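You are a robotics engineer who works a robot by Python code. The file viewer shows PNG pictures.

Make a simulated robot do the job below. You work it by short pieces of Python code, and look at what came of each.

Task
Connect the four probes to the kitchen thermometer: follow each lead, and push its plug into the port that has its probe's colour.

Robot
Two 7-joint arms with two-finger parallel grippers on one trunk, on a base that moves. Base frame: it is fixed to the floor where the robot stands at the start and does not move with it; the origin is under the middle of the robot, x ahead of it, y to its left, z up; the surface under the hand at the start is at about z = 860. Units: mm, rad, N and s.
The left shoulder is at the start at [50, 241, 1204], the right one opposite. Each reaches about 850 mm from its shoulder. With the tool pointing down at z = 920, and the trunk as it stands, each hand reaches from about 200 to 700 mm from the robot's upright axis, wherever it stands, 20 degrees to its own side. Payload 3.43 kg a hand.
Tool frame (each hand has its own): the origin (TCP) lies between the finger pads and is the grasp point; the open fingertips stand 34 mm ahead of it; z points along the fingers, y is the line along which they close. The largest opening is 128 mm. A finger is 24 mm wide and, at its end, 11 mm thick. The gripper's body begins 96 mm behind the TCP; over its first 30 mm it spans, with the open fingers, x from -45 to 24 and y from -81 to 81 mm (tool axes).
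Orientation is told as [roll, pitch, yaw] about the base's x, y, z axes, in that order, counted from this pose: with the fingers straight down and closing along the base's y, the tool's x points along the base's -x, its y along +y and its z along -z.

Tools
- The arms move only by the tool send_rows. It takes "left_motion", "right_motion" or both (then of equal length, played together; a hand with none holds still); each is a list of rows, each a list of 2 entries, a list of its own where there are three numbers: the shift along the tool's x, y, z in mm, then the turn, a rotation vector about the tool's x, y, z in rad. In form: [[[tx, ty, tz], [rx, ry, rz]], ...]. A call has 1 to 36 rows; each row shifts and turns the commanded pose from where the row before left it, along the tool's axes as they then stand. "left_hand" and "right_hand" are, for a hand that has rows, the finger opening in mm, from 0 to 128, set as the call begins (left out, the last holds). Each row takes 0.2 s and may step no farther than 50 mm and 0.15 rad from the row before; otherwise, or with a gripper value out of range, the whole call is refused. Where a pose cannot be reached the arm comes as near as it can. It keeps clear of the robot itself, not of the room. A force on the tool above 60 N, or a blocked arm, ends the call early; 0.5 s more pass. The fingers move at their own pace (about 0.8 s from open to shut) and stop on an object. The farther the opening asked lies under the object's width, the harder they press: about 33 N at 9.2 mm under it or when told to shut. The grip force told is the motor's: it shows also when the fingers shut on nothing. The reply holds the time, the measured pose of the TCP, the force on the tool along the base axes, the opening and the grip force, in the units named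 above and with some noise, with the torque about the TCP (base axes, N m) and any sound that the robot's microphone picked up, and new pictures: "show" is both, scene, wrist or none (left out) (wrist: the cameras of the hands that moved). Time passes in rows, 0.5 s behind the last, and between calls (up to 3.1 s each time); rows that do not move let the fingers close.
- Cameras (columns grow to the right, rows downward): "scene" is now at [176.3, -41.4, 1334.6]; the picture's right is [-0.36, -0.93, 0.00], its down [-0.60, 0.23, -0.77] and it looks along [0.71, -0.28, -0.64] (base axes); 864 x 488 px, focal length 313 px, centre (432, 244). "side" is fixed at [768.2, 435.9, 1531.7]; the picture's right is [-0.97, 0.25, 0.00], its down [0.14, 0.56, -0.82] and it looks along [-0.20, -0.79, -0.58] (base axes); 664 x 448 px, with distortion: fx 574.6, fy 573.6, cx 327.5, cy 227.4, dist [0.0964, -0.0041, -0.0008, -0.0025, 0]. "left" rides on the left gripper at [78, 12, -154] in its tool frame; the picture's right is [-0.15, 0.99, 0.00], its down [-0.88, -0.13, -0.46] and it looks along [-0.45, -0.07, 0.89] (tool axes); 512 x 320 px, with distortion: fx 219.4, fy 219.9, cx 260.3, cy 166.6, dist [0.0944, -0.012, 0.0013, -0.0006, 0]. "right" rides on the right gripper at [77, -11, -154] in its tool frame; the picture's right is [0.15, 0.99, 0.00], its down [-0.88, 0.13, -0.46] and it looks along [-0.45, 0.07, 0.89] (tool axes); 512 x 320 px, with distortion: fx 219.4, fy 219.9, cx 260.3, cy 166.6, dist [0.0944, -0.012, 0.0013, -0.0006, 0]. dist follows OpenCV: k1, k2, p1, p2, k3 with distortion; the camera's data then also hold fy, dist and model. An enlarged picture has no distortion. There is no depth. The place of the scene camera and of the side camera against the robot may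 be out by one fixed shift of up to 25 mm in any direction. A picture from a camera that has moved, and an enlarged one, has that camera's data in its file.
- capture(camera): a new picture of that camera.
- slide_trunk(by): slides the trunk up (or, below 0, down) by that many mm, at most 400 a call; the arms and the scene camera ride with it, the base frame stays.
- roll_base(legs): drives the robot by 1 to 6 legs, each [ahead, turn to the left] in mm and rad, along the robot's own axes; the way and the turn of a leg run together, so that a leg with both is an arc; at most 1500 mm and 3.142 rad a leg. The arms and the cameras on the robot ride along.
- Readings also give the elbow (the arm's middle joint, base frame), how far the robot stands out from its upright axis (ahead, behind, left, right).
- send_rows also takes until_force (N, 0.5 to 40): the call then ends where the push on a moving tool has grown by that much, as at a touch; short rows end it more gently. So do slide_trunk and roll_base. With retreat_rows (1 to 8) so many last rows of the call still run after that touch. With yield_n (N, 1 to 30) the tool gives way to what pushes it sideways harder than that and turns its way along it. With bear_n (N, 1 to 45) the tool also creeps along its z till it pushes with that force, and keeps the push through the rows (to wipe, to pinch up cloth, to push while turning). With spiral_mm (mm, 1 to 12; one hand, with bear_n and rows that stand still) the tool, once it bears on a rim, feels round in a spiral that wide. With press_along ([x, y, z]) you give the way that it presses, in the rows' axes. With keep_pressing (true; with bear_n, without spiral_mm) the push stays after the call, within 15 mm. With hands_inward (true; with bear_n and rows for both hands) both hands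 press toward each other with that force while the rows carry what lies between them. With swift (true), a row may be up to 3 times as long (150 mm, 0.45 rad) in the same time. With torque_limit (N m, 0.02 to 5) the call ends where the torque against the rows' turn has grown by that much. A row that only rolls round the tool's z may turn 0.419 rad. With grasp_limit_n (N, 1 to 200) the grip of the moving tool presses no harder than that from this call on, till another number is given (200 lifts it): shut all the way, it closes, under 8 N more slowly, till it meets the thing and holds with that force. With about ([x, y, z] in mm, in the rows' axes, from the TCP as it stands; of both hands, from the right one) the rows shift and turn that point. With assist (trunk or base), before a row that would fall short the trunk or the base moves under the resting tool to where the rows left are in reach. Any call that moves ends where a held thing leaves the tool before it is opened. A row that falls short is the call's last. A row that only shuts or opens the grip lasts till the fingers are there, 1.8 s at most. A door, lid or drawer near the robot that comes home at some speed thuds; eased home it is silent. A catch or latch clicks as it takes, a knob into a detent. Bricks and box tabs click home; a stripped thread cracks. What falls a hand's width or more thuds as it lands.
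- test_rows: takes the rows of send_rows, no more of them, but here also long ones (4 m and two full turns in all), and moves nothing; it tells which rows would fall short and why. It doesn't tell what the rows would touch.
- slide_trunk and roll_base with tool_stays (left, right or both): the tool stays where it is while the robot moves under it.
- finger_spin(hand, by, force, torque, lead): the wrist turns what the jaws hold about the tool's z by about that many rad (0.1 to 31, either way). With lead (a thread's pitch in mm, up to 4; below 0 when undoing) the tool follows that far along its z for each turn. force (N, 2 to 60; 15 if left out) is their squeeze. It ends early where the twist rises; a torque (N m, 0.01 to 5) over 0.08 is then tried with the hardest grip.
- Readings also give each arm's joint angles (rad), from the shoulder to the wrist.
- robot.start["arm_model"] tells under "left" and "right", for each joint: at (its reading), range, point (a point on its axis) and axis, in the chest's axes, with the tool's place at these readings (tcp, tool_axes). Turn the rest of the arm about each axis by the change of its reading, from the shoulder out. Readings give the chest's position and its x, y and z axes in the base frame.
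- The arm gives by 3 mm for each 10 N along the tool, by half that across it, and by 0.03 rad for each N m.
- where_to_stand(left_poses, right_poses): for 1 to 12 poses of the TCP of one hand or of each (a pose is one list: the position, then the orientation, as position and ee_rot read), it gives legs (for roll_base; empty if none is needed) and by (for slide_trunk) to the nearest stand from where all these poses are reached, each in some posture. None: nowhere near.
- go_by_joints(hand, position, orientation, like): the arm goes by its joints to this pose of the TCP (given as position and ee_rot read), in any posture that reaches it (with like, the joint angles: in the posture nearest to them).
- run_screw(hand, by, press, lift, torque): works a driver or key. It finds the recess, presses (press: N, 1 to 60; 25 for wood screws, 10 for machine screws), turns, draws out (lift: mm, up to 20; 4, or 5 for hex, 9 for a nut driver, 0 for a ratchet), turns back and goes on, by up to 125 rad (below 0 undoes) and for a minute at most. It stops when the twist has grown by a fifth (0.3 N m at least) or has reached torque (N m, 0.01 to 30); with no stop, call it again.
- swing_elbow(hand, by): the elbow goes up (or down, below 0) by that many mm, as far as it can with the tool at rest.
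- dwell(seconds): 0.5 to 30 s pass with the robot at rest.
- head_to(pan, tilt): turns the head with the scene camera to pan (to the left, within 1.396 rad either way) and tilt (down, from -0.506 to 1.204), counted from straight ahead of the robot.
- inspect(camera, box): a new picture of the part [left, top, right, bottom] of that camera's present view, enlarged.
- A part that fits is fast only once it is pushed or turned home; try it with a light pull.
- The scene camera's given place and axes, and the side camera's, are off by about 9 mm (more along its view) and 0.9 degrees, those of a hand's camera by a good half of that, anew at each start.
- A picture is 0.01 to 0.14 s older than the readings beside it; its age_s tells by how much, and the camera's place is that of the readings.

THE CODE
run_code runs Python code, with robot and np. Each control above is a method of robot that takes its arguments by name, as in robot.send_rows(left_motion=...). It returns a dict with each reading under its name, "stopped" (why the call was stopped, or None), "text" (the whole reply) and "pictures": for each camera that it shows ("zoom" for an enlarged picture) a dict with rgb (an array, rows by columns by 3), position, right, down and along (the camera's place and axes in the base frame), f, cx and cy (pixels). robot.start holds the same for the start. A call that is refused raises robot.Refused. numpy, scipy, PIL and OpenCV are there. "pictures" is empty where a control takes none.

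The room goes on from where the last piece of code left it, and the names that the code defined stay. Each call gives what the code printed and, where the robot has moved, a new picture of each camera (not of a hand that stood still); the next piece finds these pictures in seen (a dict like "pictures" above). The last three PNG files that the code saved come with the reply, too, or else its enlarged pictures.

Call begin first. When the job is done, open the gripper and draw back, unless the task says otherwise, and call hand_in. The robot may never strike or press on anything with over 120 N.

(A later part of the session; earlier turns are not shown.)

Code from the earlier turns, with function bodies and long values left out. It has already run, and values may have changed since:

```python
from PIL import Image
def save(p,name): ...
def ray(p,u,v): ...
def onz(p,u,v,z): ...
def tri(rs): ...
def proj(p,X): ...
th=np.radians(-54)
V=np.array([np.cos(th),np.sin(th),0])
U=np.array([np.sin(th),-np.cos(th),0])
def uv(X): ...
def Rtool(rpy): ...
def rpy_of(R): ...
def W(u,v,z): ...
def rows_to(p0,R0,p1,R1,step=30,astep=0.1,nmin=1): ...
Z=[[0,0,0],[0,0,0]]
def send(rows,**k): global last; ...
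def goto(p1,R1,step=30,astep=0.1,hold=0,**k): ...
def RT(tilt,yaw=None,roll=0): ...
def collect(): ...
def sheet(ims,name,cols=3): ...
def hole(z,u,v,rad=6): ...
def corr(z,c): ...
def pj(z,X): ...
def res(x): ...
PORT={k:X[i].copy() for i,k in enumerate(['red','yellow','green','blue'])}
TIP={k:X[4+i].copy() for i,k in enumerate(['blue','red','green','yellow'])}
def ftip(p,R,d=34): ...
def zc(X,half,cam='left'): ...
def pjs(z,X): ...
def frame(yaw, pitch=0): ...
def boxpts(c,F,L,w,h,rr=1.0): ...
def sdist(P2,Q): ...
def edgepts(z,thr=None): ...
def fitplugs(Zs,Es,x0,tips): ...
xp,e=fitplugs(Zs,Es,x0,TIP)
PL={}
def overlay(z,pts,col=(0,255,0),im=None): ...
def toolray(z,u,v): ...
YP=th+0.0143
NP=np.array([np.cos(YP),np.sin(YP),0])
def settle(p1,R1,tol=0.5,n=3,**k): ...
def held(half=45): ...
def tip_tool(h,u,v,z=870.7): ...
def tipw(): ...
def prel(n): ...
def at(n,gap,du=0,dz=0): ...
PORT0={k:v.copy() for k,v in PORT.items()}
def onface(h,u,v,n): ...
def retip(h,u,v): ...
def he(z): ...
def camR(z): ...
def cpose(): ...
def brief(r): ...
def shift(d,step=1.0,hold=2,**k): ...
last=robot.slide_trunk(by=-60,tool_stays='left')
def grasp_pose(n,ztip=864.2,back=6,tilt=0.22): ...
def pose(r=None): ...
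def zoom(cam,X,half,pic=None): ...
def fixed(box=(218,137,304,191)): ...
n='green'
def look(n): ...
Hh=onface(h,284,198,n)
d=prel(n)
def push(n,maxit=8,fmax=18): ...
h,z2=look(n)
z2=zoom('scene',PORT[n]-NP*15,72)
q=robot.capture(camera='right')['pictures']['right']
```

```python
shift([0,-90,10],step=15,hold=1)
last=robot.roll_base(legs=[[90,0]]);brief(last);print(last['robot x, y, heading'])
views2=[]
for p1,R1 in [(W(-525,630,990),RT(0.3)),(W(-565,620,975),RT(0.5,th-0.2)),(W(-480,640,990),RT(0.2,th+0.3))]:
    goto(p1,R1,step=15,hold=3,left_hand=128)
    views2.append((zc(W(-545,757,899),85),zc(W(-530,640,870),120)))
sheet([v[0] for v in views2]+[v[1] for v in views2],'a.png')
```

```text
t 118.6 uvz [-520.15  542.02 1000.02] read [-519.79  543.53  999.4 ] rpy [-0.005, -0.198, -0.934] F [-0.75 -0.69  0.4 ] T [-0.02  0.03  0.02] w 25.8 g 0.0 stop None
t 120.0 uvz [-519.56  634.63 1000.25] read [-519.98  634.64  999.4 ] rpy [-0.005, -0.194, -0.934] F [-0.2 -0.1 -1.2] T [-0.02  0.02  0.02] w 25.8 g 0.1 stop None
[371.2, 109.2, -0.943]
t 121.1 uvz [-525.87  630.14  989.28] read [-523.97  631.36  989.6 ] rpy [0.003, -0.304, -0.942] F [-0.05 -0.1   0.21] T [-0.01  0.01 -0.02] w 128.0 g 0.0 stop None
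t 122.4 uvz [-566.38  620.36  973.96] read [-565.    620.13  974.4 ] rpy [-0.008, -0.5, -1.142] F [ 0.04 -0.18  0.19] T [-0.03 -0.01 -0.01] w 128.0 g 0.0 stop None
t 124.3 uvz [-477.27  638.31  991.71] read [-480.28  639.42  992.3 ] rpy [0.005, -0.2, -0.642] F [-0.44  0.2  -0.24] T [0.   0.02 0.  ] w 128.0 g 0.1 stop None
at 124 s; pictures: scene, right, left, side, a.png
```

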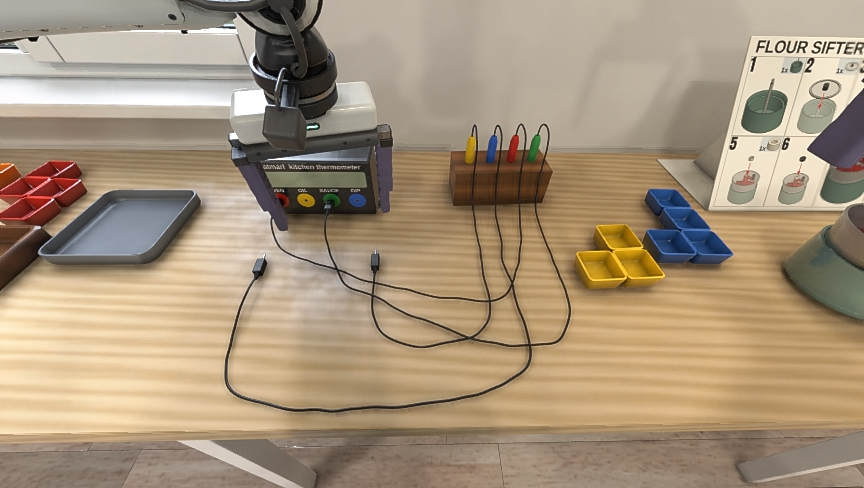

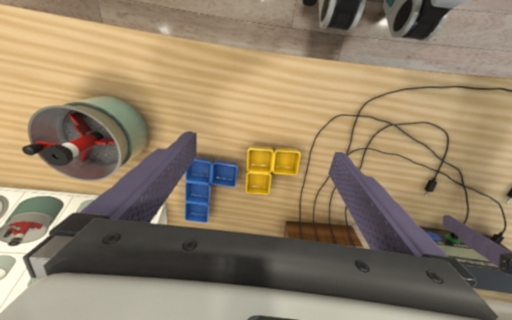

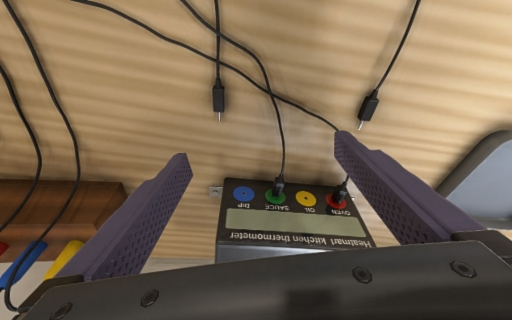

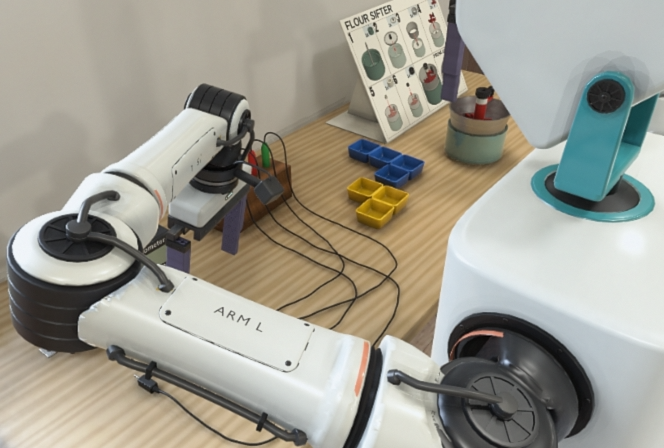

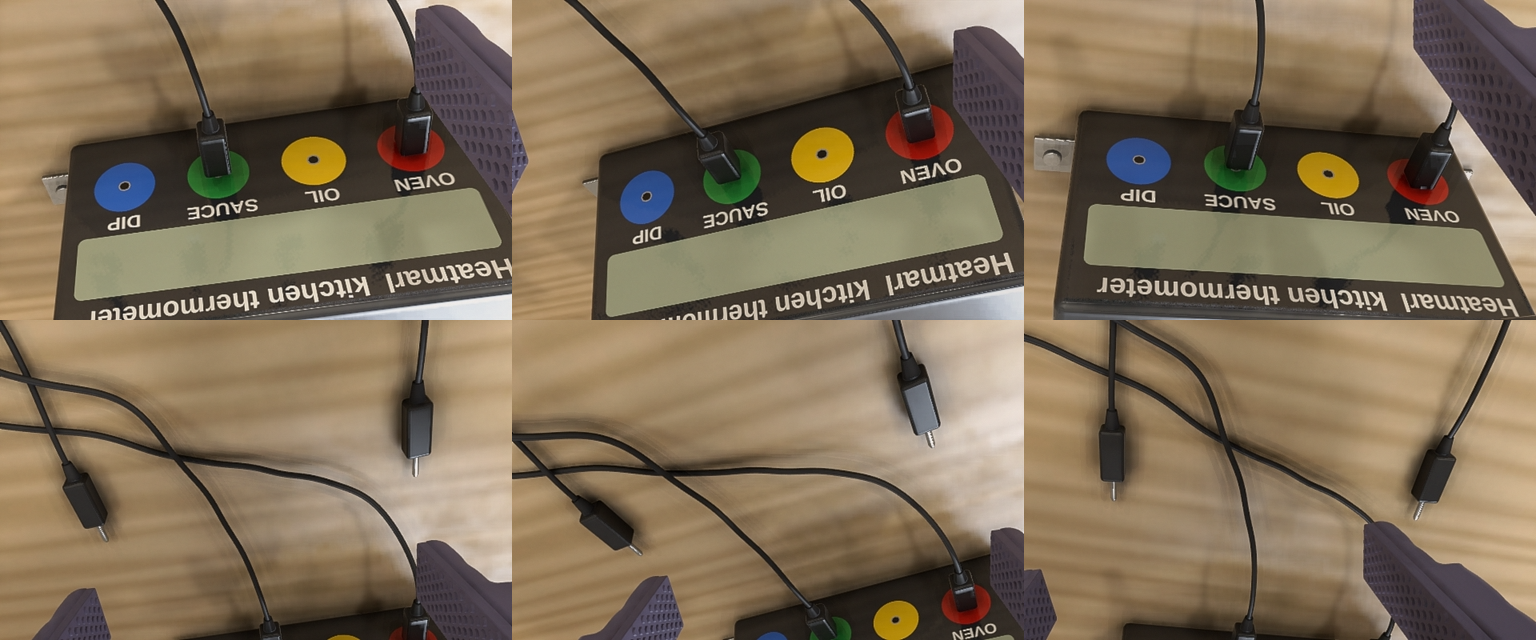

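```python
for nm,pts,k in [('yellow',[(313,160),(821,154),(1327,174)],0),('blue',[(124,186),(646,196),(1139,159)],0)]:
    rs=[ray(views2[i][0],*hole(views2[i][0],pts[i][0]-512*i,pts[i][1])) for i in range(3)]
    X_,e=tri(rs);print(nm,uv(X_),e,uv(X_-PORT0[nm]))
NEW={}
for nm,pts,bs in [('yellow',[(107,542),(642,555),(1114,501)],[(67,464),(577,500),(1112,412)]),('blue',[(415,476),(933,446),(1416,519)],[(420,383),(907,358),(1449,439)])]:
    T_=np.mean([onz(views2[i][1],pts[i][0]-512*i,pts[i][1]-320,870.7) for i in range(3)],0)
    B_=np.mean([onz(views2[i][1],bs[i][0]-512*i,bs[i][1]-320,870.) for i in range(3)],0)
    y_=np.arctan2(*(T_-B_)[[1,0]]);print(nm,uv(T_),uv(T_-TIP[nm]),np.degrees(y_-th),np.linalg.norm(T_-B_),uv(tri([ray(views2[i][1],pts[i][0]-512*i,pts[i][1]-320) for i in range(3)])[0]))
    c_=T_-frame(y_)[:,0]*27.3;c_[2]=869.6;PL[nm]=(c_,y_);TIP[nm]=T_
RI=RT(0.22,YP)
# green plug: front face about 4.5 mm out, centre about 18 mm before the face
cG=PORT0['green']-NP*16.5;cG[2]=897.8
pG=cG-NP*6+[0,0,-5]-RI[:,2]*34
goto(pG+[0,0,40]-NP*10,RI,step=15,hold=3,left_hand=28)
goto(pG+[0,0,16],RI,step=6,hold=2)
print(uv(pG),last['left_joint angles'])
h=fixed((218,125,304,179));Image.fromarray(overlay(h,boxpts(cG,frame(YP),*xp[:3],rr=0))).save('a.png')
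z2=zoom('scene',PORT[n]-NP*15,72);save(z2,'b.png')
```

```text
yellow [-571.06  760.07  896.93] [0.31491767005503735, 0.2517201874687036, 0.1570093553861241] [ 0.15  2.68 -1.76]
blue [-479.68  761.31  897.03] [0.3412737198331356, 0.3783229180310909, 0.2494663937150243] [ 0.78  2.6  -1.69]
yellow [-439.74  667.26  870.7 ] [ 0.29  1.42 -0.01] 4.201611914366421 48.80448589652014 [-438.72  668.82  868.45]
blue [-616.25  654.28  870.7 ] [0.51 0.31 0.12] 3.24195965499756 47.90298276697898 [-617.16  655.96  868.05]
t 126.4 uvz [-526.03  717.32  964.37] read [-524.42  719.2   964.6 ] rpy [-0.001, -0.221, -0.928] F [0.12 0.11 0.12] T [-0.   -0.02  0.02] w 28.1 g 0.0 stop None
t 127.9 uvz [-527.09  726.63  942.07] read [-526.11  727.6   943.1 ] rpy [-0.002, -0.22, -0.926] F [-0.34  0.6  -0.16] T [ 0.    0.   -0.02] w 28.1 g 0.0 stop None
[-525.43  728.04  925.98] [1.728, 0.476, -1.728, 1.326, -1.581, 1.379, -2.271]
at 128 s; pictures: scene, left, side, a.png, b.png
```

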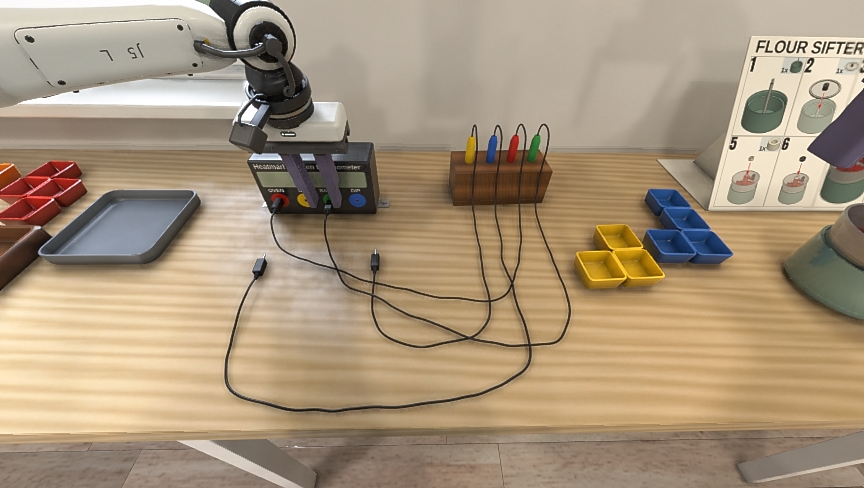

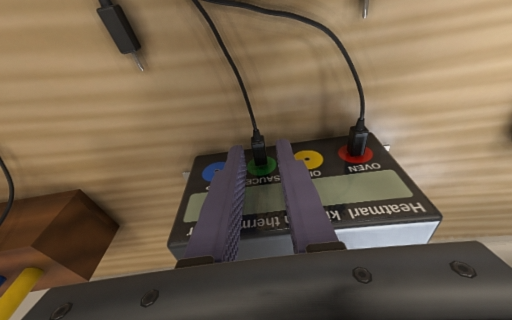

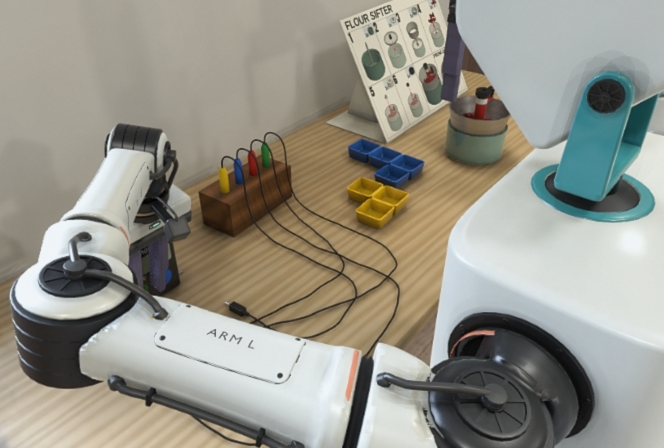

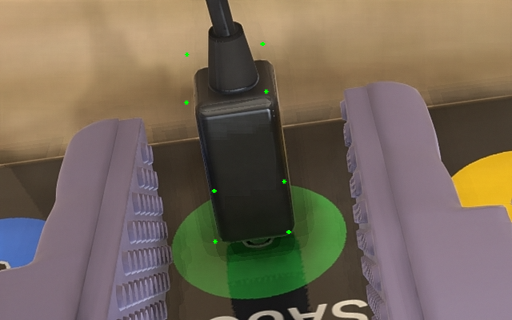

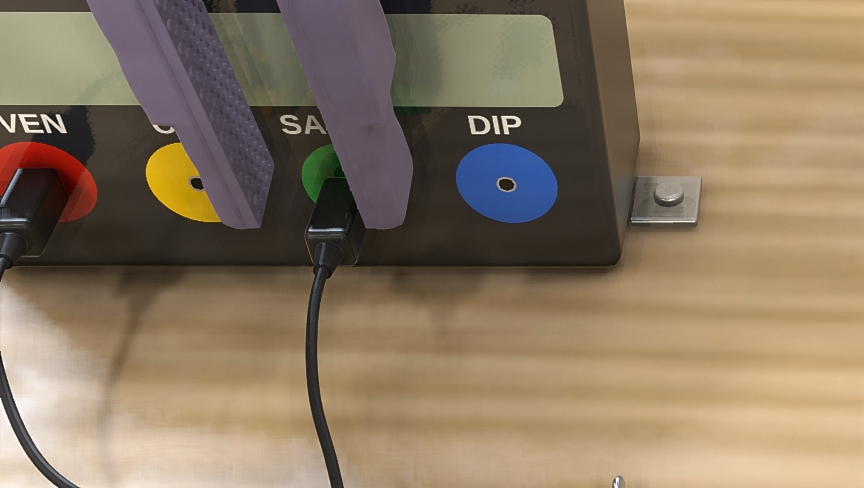

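```python
shift([0,1.5,-17.5],step=3,until_force=4)
h=fixed((218,125,304,179));save(h,'a.png')
send([Z]*6,left_hand=0,grasp_limit_n=10)
h=fixed((218,125,304,179));save(h,'b.png')
send([Z]*3,left_hand=0,grasp_limit_n=200)
z2=zoom('scene',PORT[n]-NP*15,72);save(z2,'c.png')
```

```text
t 129.8 uvz [-524.88  730.84  925.01] read [-525.45  730.71  925.5 ] rpy [-0.002, -0.221, -0.926] F [-0.08 -0.16  0.17] T [0.   0.   0.02] w 28.1 g 0.0 stop None
t 132.3 uvz [-525.5   729.55  924.39] read [-525.23  730.67  925.5 ] rpy [-0.007, -0.22, -0.932] F [1.48 0.18 0.16] T [-0.01 -0.07 -0.1 ] w 12.5 g 10.9 stop None
t 133.2 uvz [-526.39  729.32  925.19] read [-525.37  730.65  925.5 ] rpy [-0.006, -0.219, -0.935] F [2.58 0.42 0.1 ] T [ 0.03 -0.07 -0.09] w 12.0 g 30.3 stop None
at 133 s; pictures: scene, left, side, a.png, b.png, c.png
```

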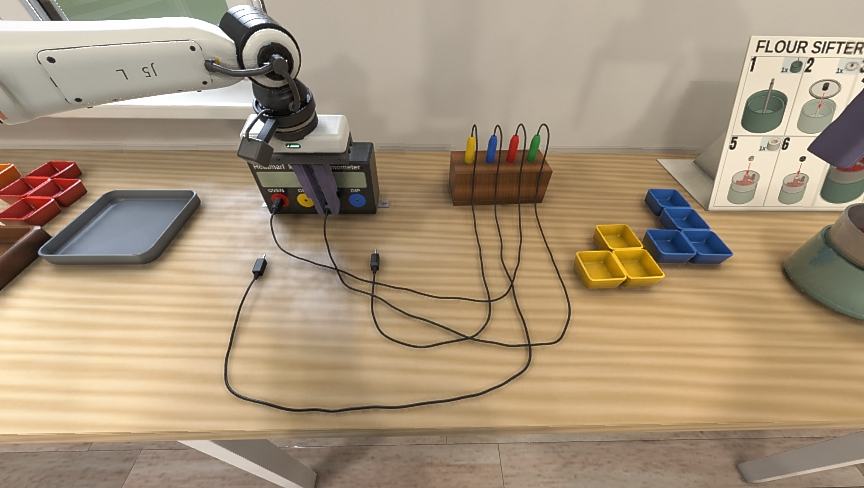

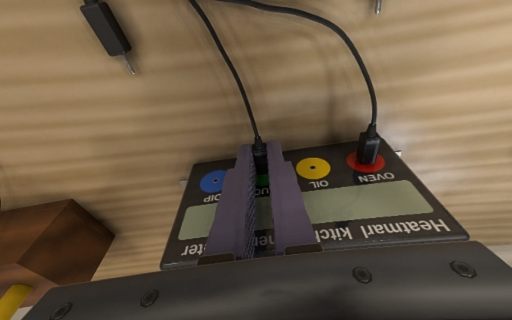

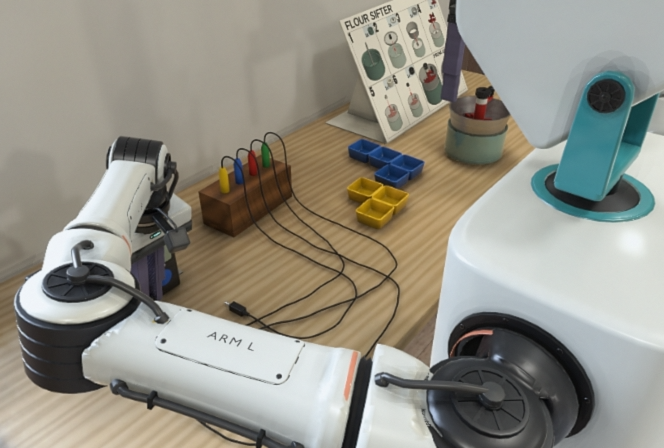

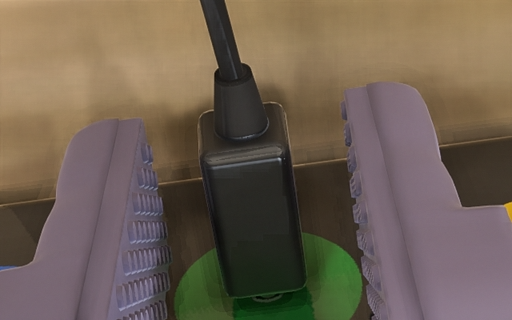

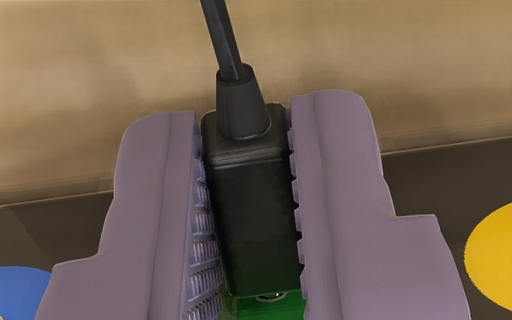

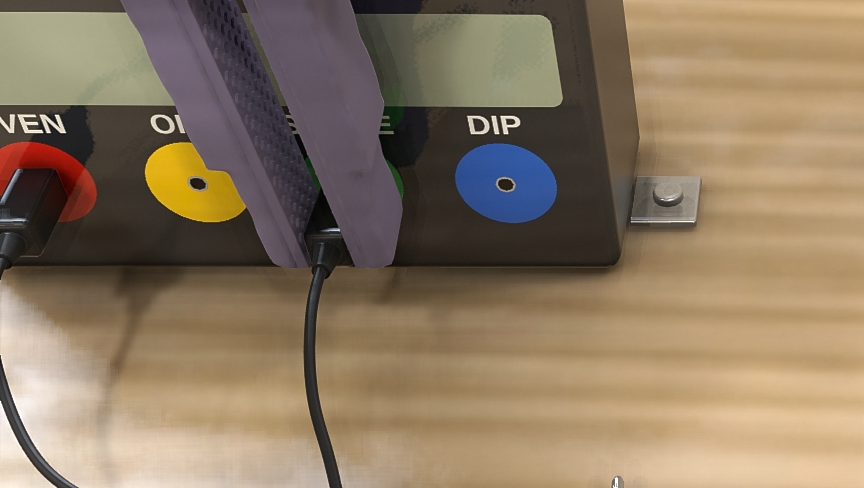

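```python
print(push(n,maxit=6,fmax=22),last['left_joint angles'])
h,z2=look(n)
```

```text
t 135.0 uvz [-525.51  729.78  925.46] read [-525.4   730.79  925.7 ] rpy [-0.007, -0.215, -0.935] F [ 2.05 -4.19  0.63] T [-0.09 -0.06 -0.11] w 12.0 g 30.7 stop None
   [-1.02  9.73 -2.97]
t 136.8 uvz [-524.04  729.81  925.58] read [-524.65  731.48  924.4 ] rpy [0.0, -0.206, -0.934] F [-0.72 -9.99  2.18] T [-0.21  0.04  0.03] w 12.0 g 30.5 stop None
   [-0.22  9.8  -3.92]
t 138.6 uvz [-524.37  734.37  925.56] read [-524.81  734.32  925.4 ] rpy [-0.004, -0.207, -0.934] F [ 0.7  -8.78  1.59] T [-0.23  0.02  0.01] w 12.0 g 30.2 stop None
    heard: snap
   [-0.28 13.53 -3.39]
t 140.0 uvz [-525.71  734.48  925.62] read [-524.69  734.48  925.5 ] rpy [-0.0, -0.204, -0.934] F [  1.07 -11.43   0.3 ] T [-0.24  0.    0.02] w 12.0 g 30.0 stop None
   [-0.92 13.59 -3.41]
t 141.4 uvz [-523.81  733.88  925.1 ] read [-524.71  734.62  925.7 ] rpy [-0.002, -0.196, -0.933] F [  0.33 -15.42   0.74] T [-0.32  0.01  0.01] w 12.0 g 30.1 stop None
   [-0.05 13.14 -3.83]
True [1.689, 0.436, -1.73, 1.243, -1.576, 1.368, -2.321]
at 141 s; pictures: scene, left, side, a.png, b.png
```

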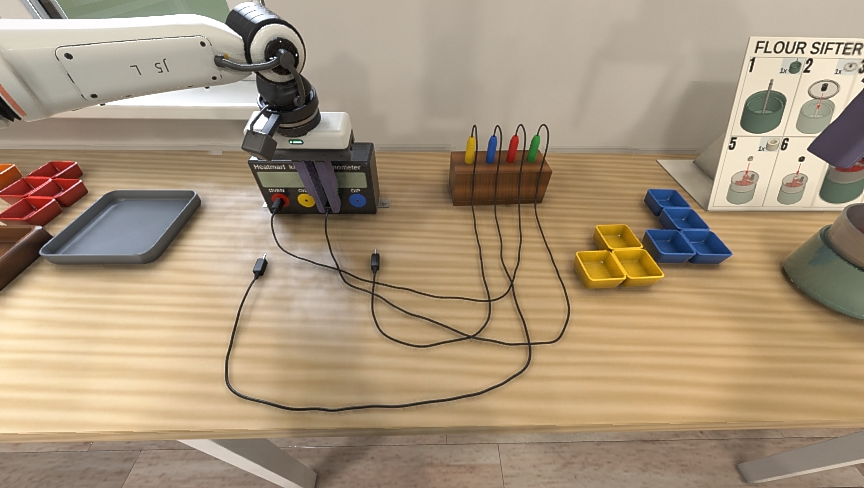

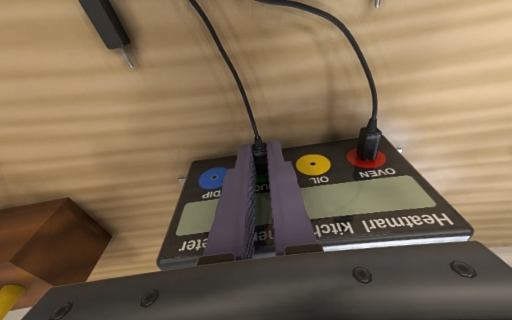

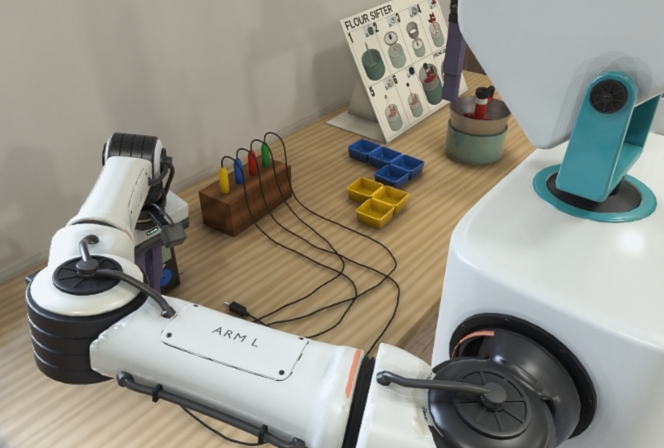

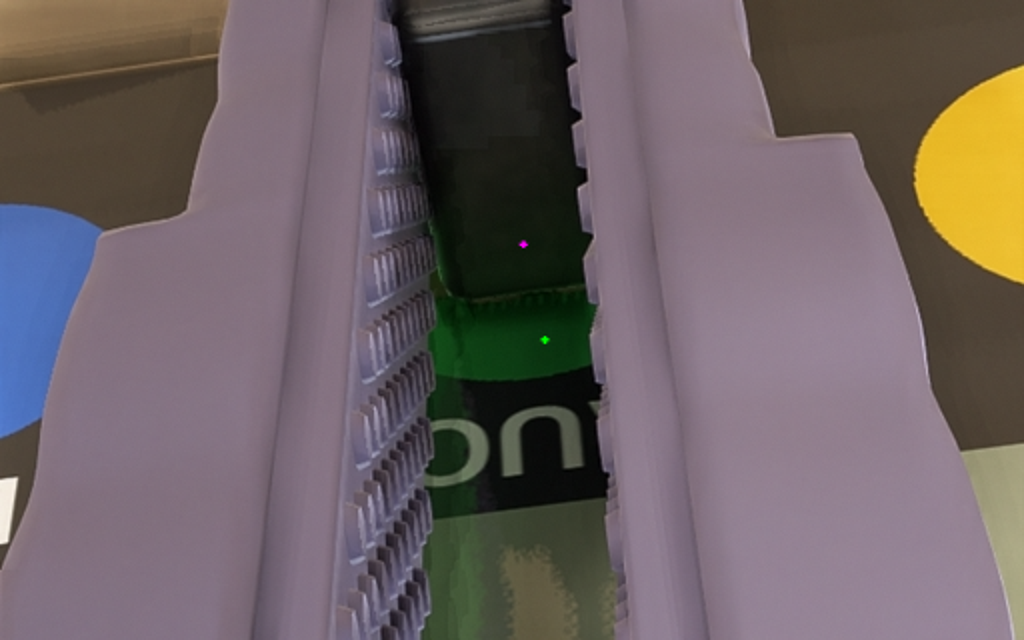

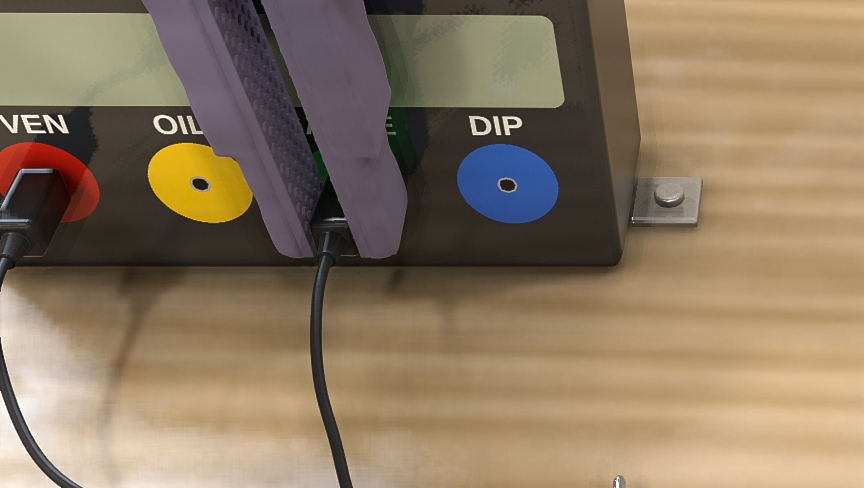

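```python
def release(w=26):
    for i in range(6):
        f=uv(np.array(last.get('left_mean force',last['left_contact_force'])))
        if f[1]>-3.0: break
        shift([0,max(-4,min(-1,(f[1]+1)/3.0)),0],step=1)
    send([Z]*4,left_hand=w)
    shift([0,-6,36],step=6,hold=1)
release()
shift([0,-45,15],step=15,hold=0)
n='yellow'
pg,Rg=grasp_pose(n,864.6,6,0.22)
goto(pg+[0,0,75],Rg,step=15,hold=1,left_hand=28)
goto(pg+[0,0,16],Rg,step=10,hold=3)
print(uv(pg),uv(pose()[0]))
g1=fixed((218,120,304,174))
Image.fromarray(overlay(g1,np.vstack([boxpts(PL[n][0],frame(PL[n][1]),*xp[:3],rr=0),TIP[n]]))).save('a.png')
z2=zoom('scene',W(-480,680,880),110);save(z2,'b.png')
```

```text
t 142.7 uvz [-525.55  734.96  926.37] read [-524.69  734.48  925.5 ] rpy [-0.001, -0.205, -0.933] F [ 1.41 -8.95 -0.07] T [-0.25  0.01  0.03] w 12.0 g 30.5 stop None
t 143.8 uvz [-523.75  734.04  925.22] read [-524.79  734.18  925.2 ] rpy [-0.002, -0.212, -0.934] F [ 1.34 -3.67 -0.59] T [-0.08 -0.01 -0.03] w 12.0 g 30.5 stop None
t 144.5 uvz [-525.03  734.52  925.67] read [-524.79  734.18  925.1 ] rpy [-0.005, -0.216, -0.934] F [ 1.09 -1.9  -1.37] T [-0.14 -0.02 -0.03] w 12.0 g 30.2 stop None
t 145.9 uvz [-525.35  735.31  926.58] read [-524.83  735.82  926.9 ] rpy [-0.003, -0.224, -0.935] F [ 0.51 -0.71 -0.8 ] T [-0.02 -0.01  0.  ] w 25.8 g 0.1 stop None
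t 147.7 uvz [-524.7  728.2  962.9] read [-524.45  728.86  962.4 ] rpy [-0.004, -0.224, -0.936] F [-0.89  0.65  0.4 ] T [ 0.02 -0.01  0.  ] w 25.8 g 0.1 stop None
t 149.0 uvz [-524.51  683.54  976.18] read [-525.26  683.84  978.3 ] rpy [-0.004, -0.226, -0.932] F [ 0.46 -0.21  1.1 ] T [-0.02  0.   -0.01] w 25.8 g 0.0 stop None
t 150.9 uvz [-433.87  628.49  974.65] read [-435.17  628.53  973.7 ] rpy [0.002, -0.217, -0.865] F [0.2  1.46 0.4 ] T [ 0.01  0.02 -0.02] w 28.1 g 0.0 stop None
t 153.0 uvz [-437.32  624.72  913.12] read [-437.79  624.25  912.6 ] rpy [0.001, -0.215, -0.875] F [ 0.15  0.11 -0.24] T [ 0.04 -0.    0.05] w 28.1 g 0.0 stop None
[-436.75  626.65  897.78] [-437.55  624.48  912.86]
at 153 s; pictures: scene, left, side, a.png, b.png
```

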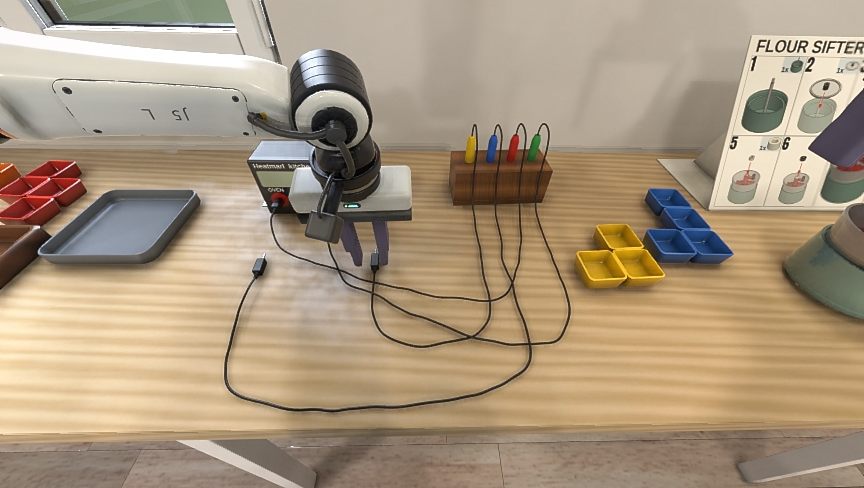

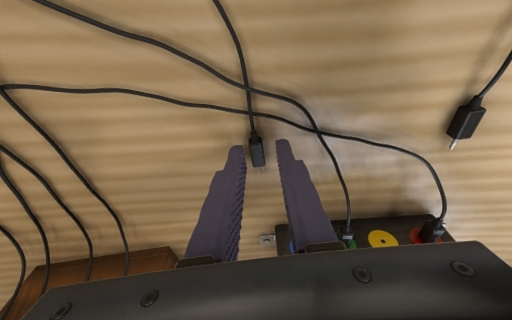

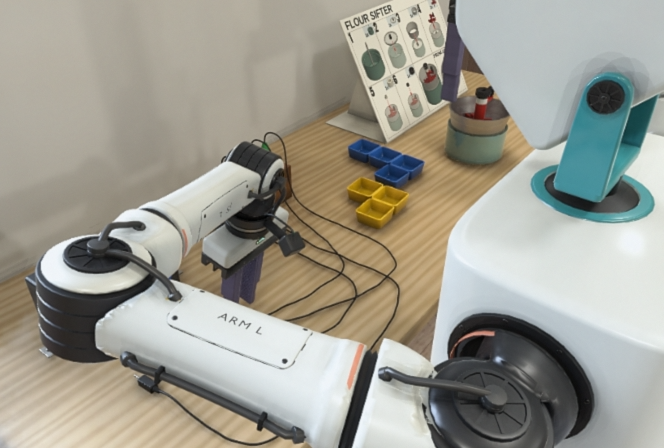

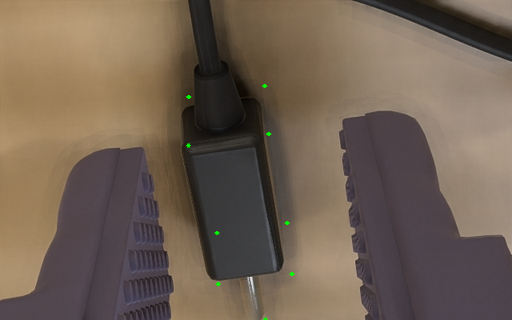

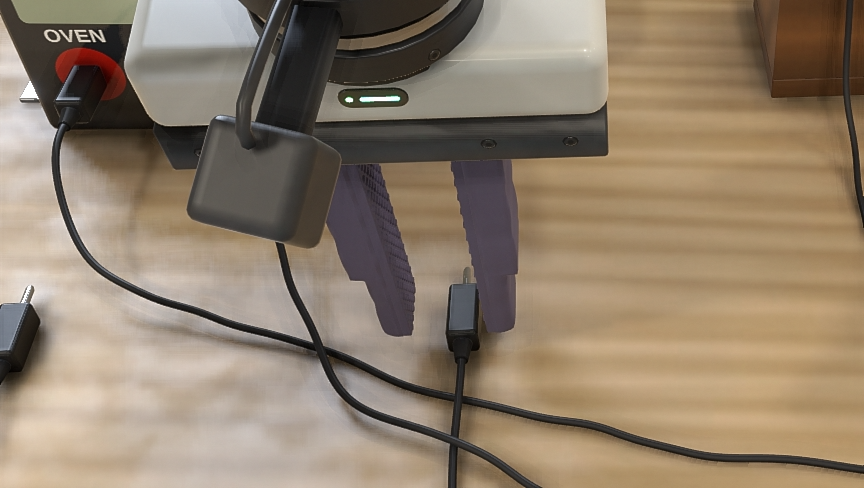

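```python
shift([1.7,2.0,-15],step=3,until_force=4)
send([Z]*5,left_hand=0)
h0=fixed((218,143,304,197));save(h0,'a.png');print(uv(pose()[0]))
shift([0,0,28],step=6)
h1=fixed((218,143,304,197));save(h1,'b.png')
z2=zoom('scene',ftip(*pose()),90);save(z2,'c.png')
```

```text
t 154.8 uvz [-435.1   628.07  897.71] read [-434.86  628.79  898.3 ] rpy [0.001, -0.214, -0.872] F [ 0.26  0.02 -0.27] T [-0.01 -0.01 -0.02] w 28.1 g 0.0 stop None
t 156.6 uvz [-435.11  628.06  897.91] read [-434.86  628.79  898.4 ] rpy [0.001, -0.214, -0.872] F [ 0.03 -0.1   0.41] T [ 0.02 -0.03  0.03] w 11.8 g 32.6 stop None
[-434.98  628.43  898.15]
t 158.1 uvz [-435.59  626.33  926.34] read [-436.45  627.11  926.1 ] rpy [0.002, -0.213, -0.872] F [-0.21 -0.11 -0.34] T [-0.01 -0.02  0.04] w 11.8 g 33.3 stop None
at 158 s; pictures: scene, left, side, a.png, b.png, c.png
```

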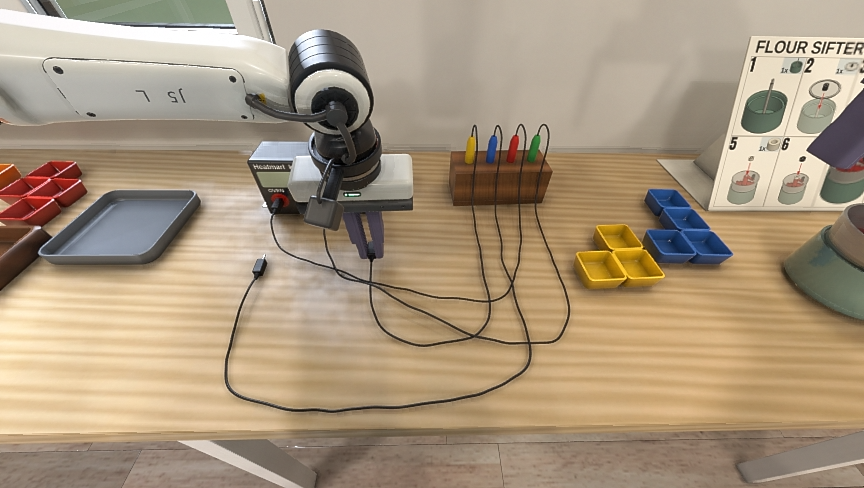

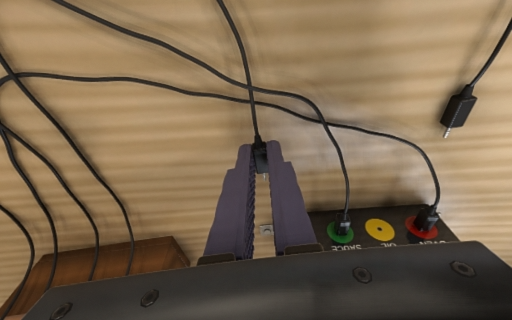

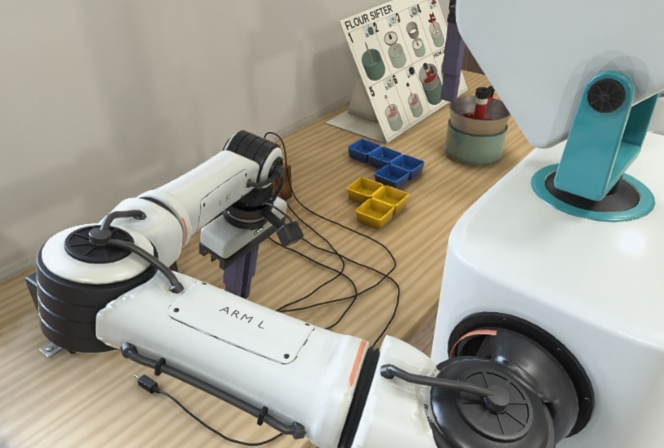

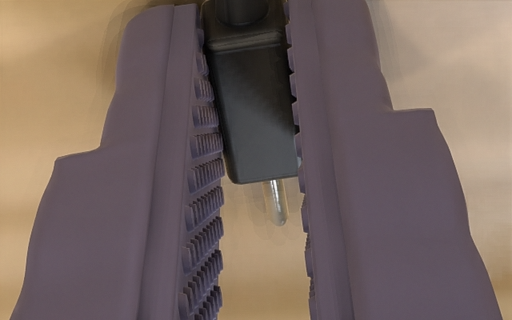

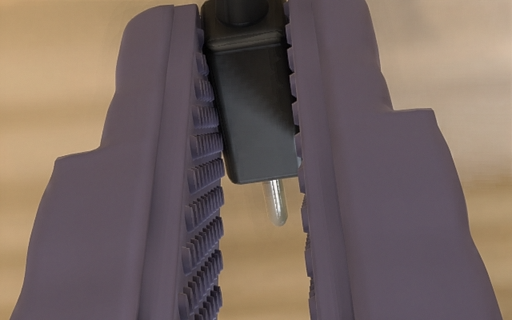

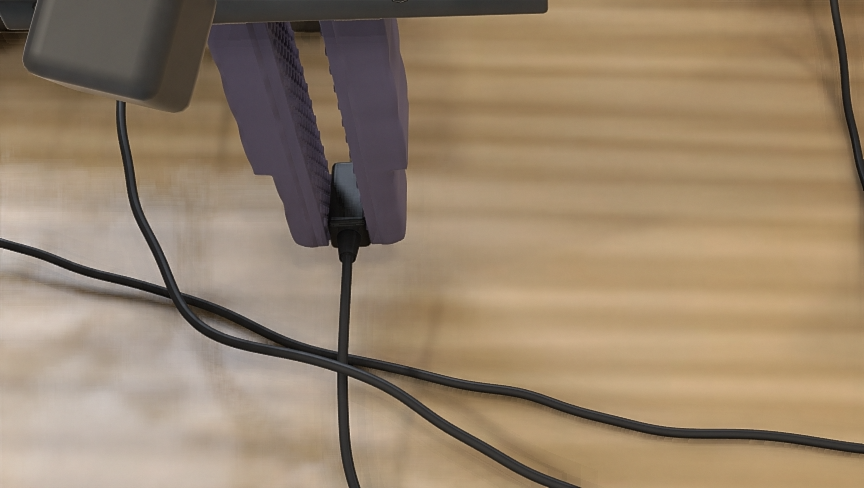

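```python
tt,ax=tip_tool(h0,281,226);print(tt,ax)
RI=RT(np.arcsin(ax[2]),YP)
for k in ('yellow','blue'):
    PORT0[k]=PORT0[k]+NP*1.2+U*0.4; PORT[k]=PORT0[k].copy()
p,R=pose()
r=goto(p+V*25+[0,0,14],RI,step=5,until_force=5)
if not r['stopped']: r=goto(at(n,55,0,14),RI,step=5,until_force=5)
z2=zoom('scene',W(-500,650,880),130);save(z2,'c.png')
```

```text
[-32.88   1.64  35.24] [-0.98 -0.    0.21]
t 160.0 uvz [-435.03  653.98  941.07] read [-434.79  653.71  939.9 ] rpy [0.003, -0.222, -0.929] F [-0.17  0.62 -0.4 ] T [0.03 0.   0.  ] w 11.8 g 32.9 stop None
t 165.8 uvz [-568.79  660.95  938.22] read [-568.15  661.73  940.4 ] rpy [-0.008, -0.213, -0.924] F [ 0.1   1.16 -0.7 ] T [-0.02  0.02  0.03] w 11.8 g 33.3 stop None
at 166 s; pictures: scene, left, side, c.png
```

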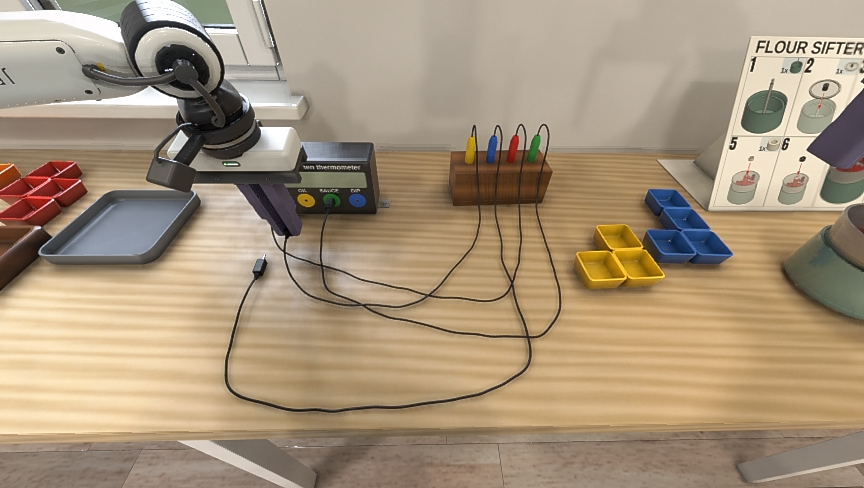

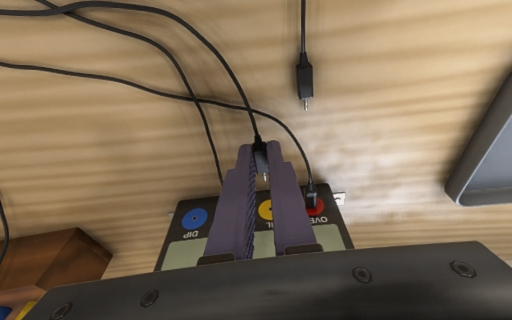

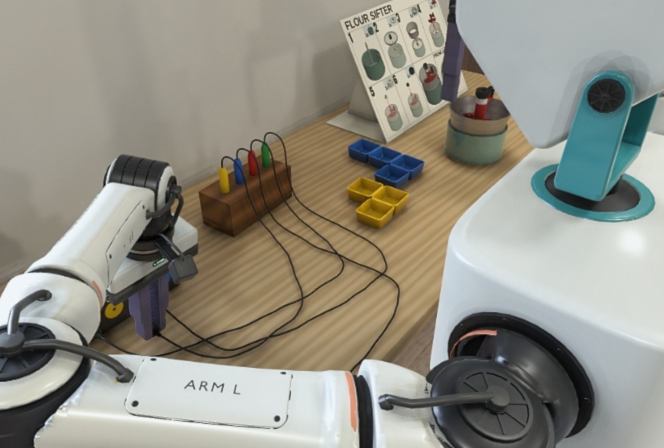

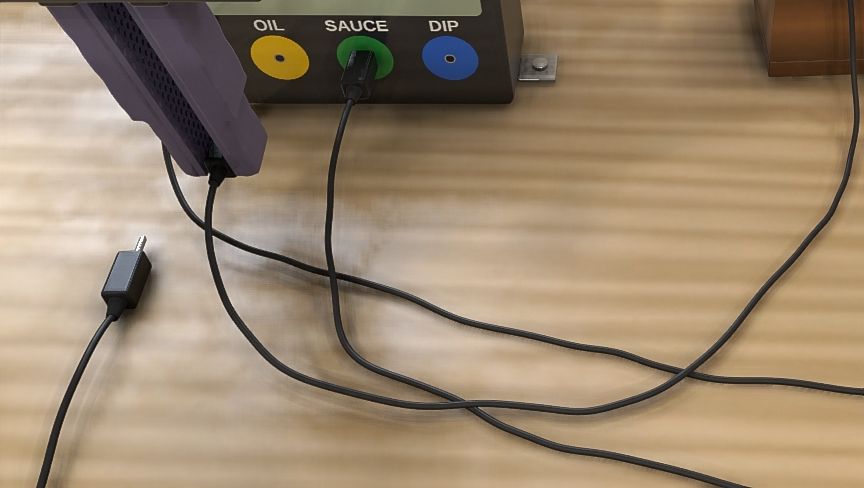

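```python
goto(at(n,25,0,1),RI,step=6,hold=1)
goto(at(n,6),RI,step=4,hold=3,until_force=4)
print(prel(n))
h,z2=look(n)
```

```text
t 167.5 uvz [-568.59  695.    927.13] read [-567.81  694.86  928.2 ] rpy [0.001, -0.21, -0.928] F [ 0.02 -0.14  0.6 ] T [-0.01 -0.01 -0.01] w 11.8 g 33.0 stop None
t 169.3 uvz [-569.41  712.95  923.85] read [-568.18  712.56  925.2 ] rpy [0.002, -0.218, -0.927] F [-0.09  0.14  0.21] T [-0.01  0.03  0.03] w 11.8 g 32.9 stop None
[-0.41 -6.19 -1.51]
at 169 s; pictures: scene, left, side, a.png, b.png
```

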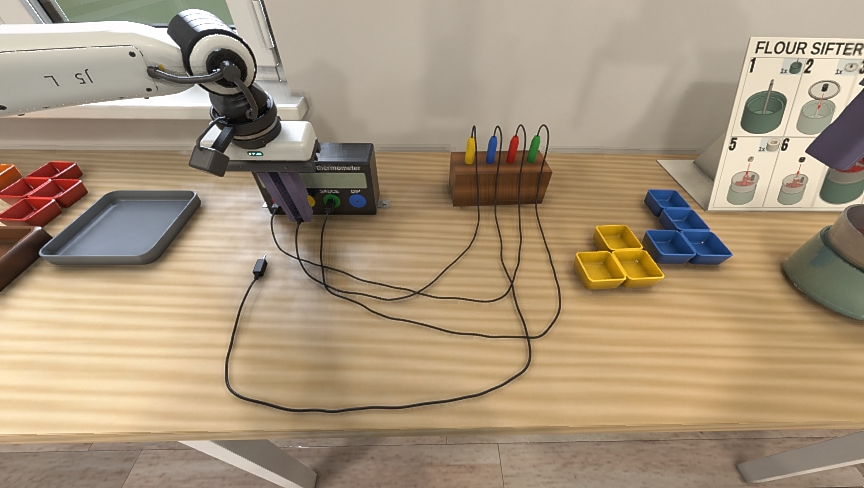

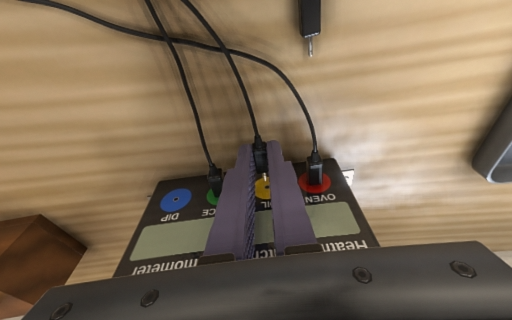

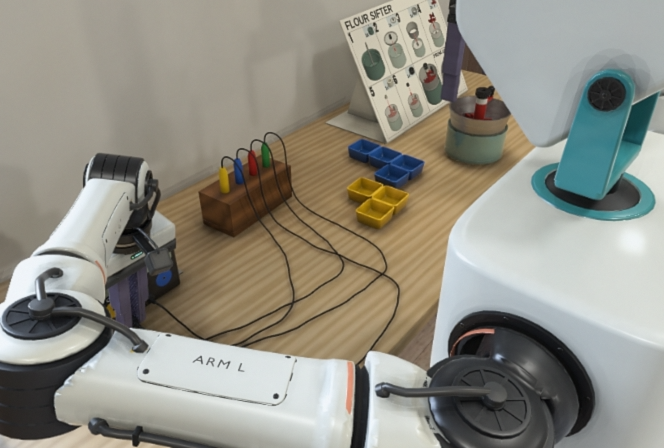

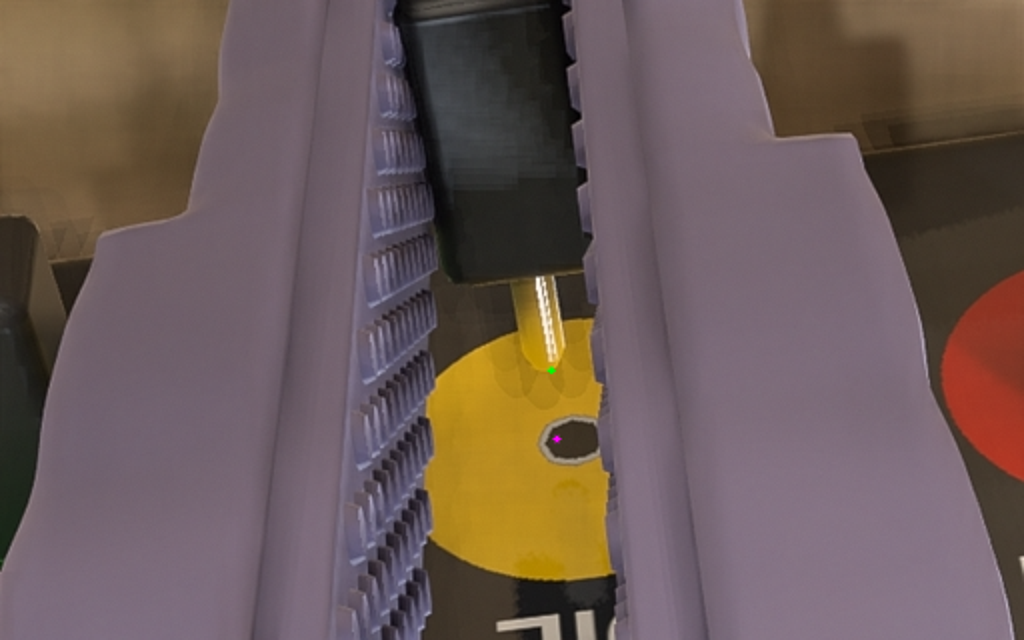

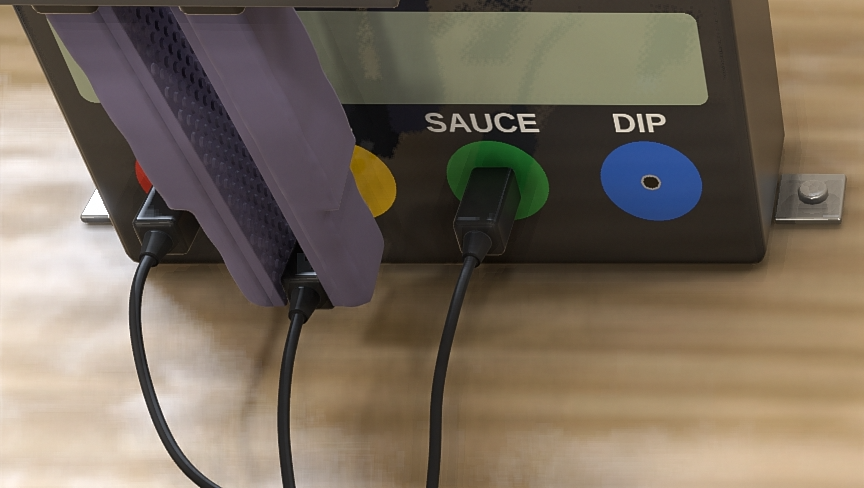

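```python
tt=retip(h,274.5,185)
Hh=onface(h,287,220,n);print(uv(Hh-PORT0[n]));PORT[n]=Hh
d=prel(n);print(d)
shift([-d[0],3,2.2])
r=shift([0,9,0],step=0.7,until_force=4)
print(prel(n))
h,z2=look(n)
```

```text
[-1.46 -0.02  0.51]
[ 1.16 -6.18 -2.01]
t 170.6 uvz [-569.79  714.23  927.32] read [-570.38  716.    928.7 ] rpy [0.0, -0.217, -0.927] F [-0.12  0.1   0.14] T [ 0.01  0.03 -0.01] w 11.8 g 32.4 stop None
t 173.3 uvz [-570.46  720.86  926.96] read [-569.03  722.44  927.3 ] rpy [0.004, -0.212, -0.927] F [ 0.32 -0.24 -1.  ] T [-0.03  0.01  0.02] w 11.8 g 32.6 stop stopped in row 11 (left hand): the force on the tool changed by as much as was asked; the commanded pose now lies on the row's line, as far along as the tool got
[0.31 2.58 0.37]
at 173 s; pictures: scene, left, side, a.png, b.png
```

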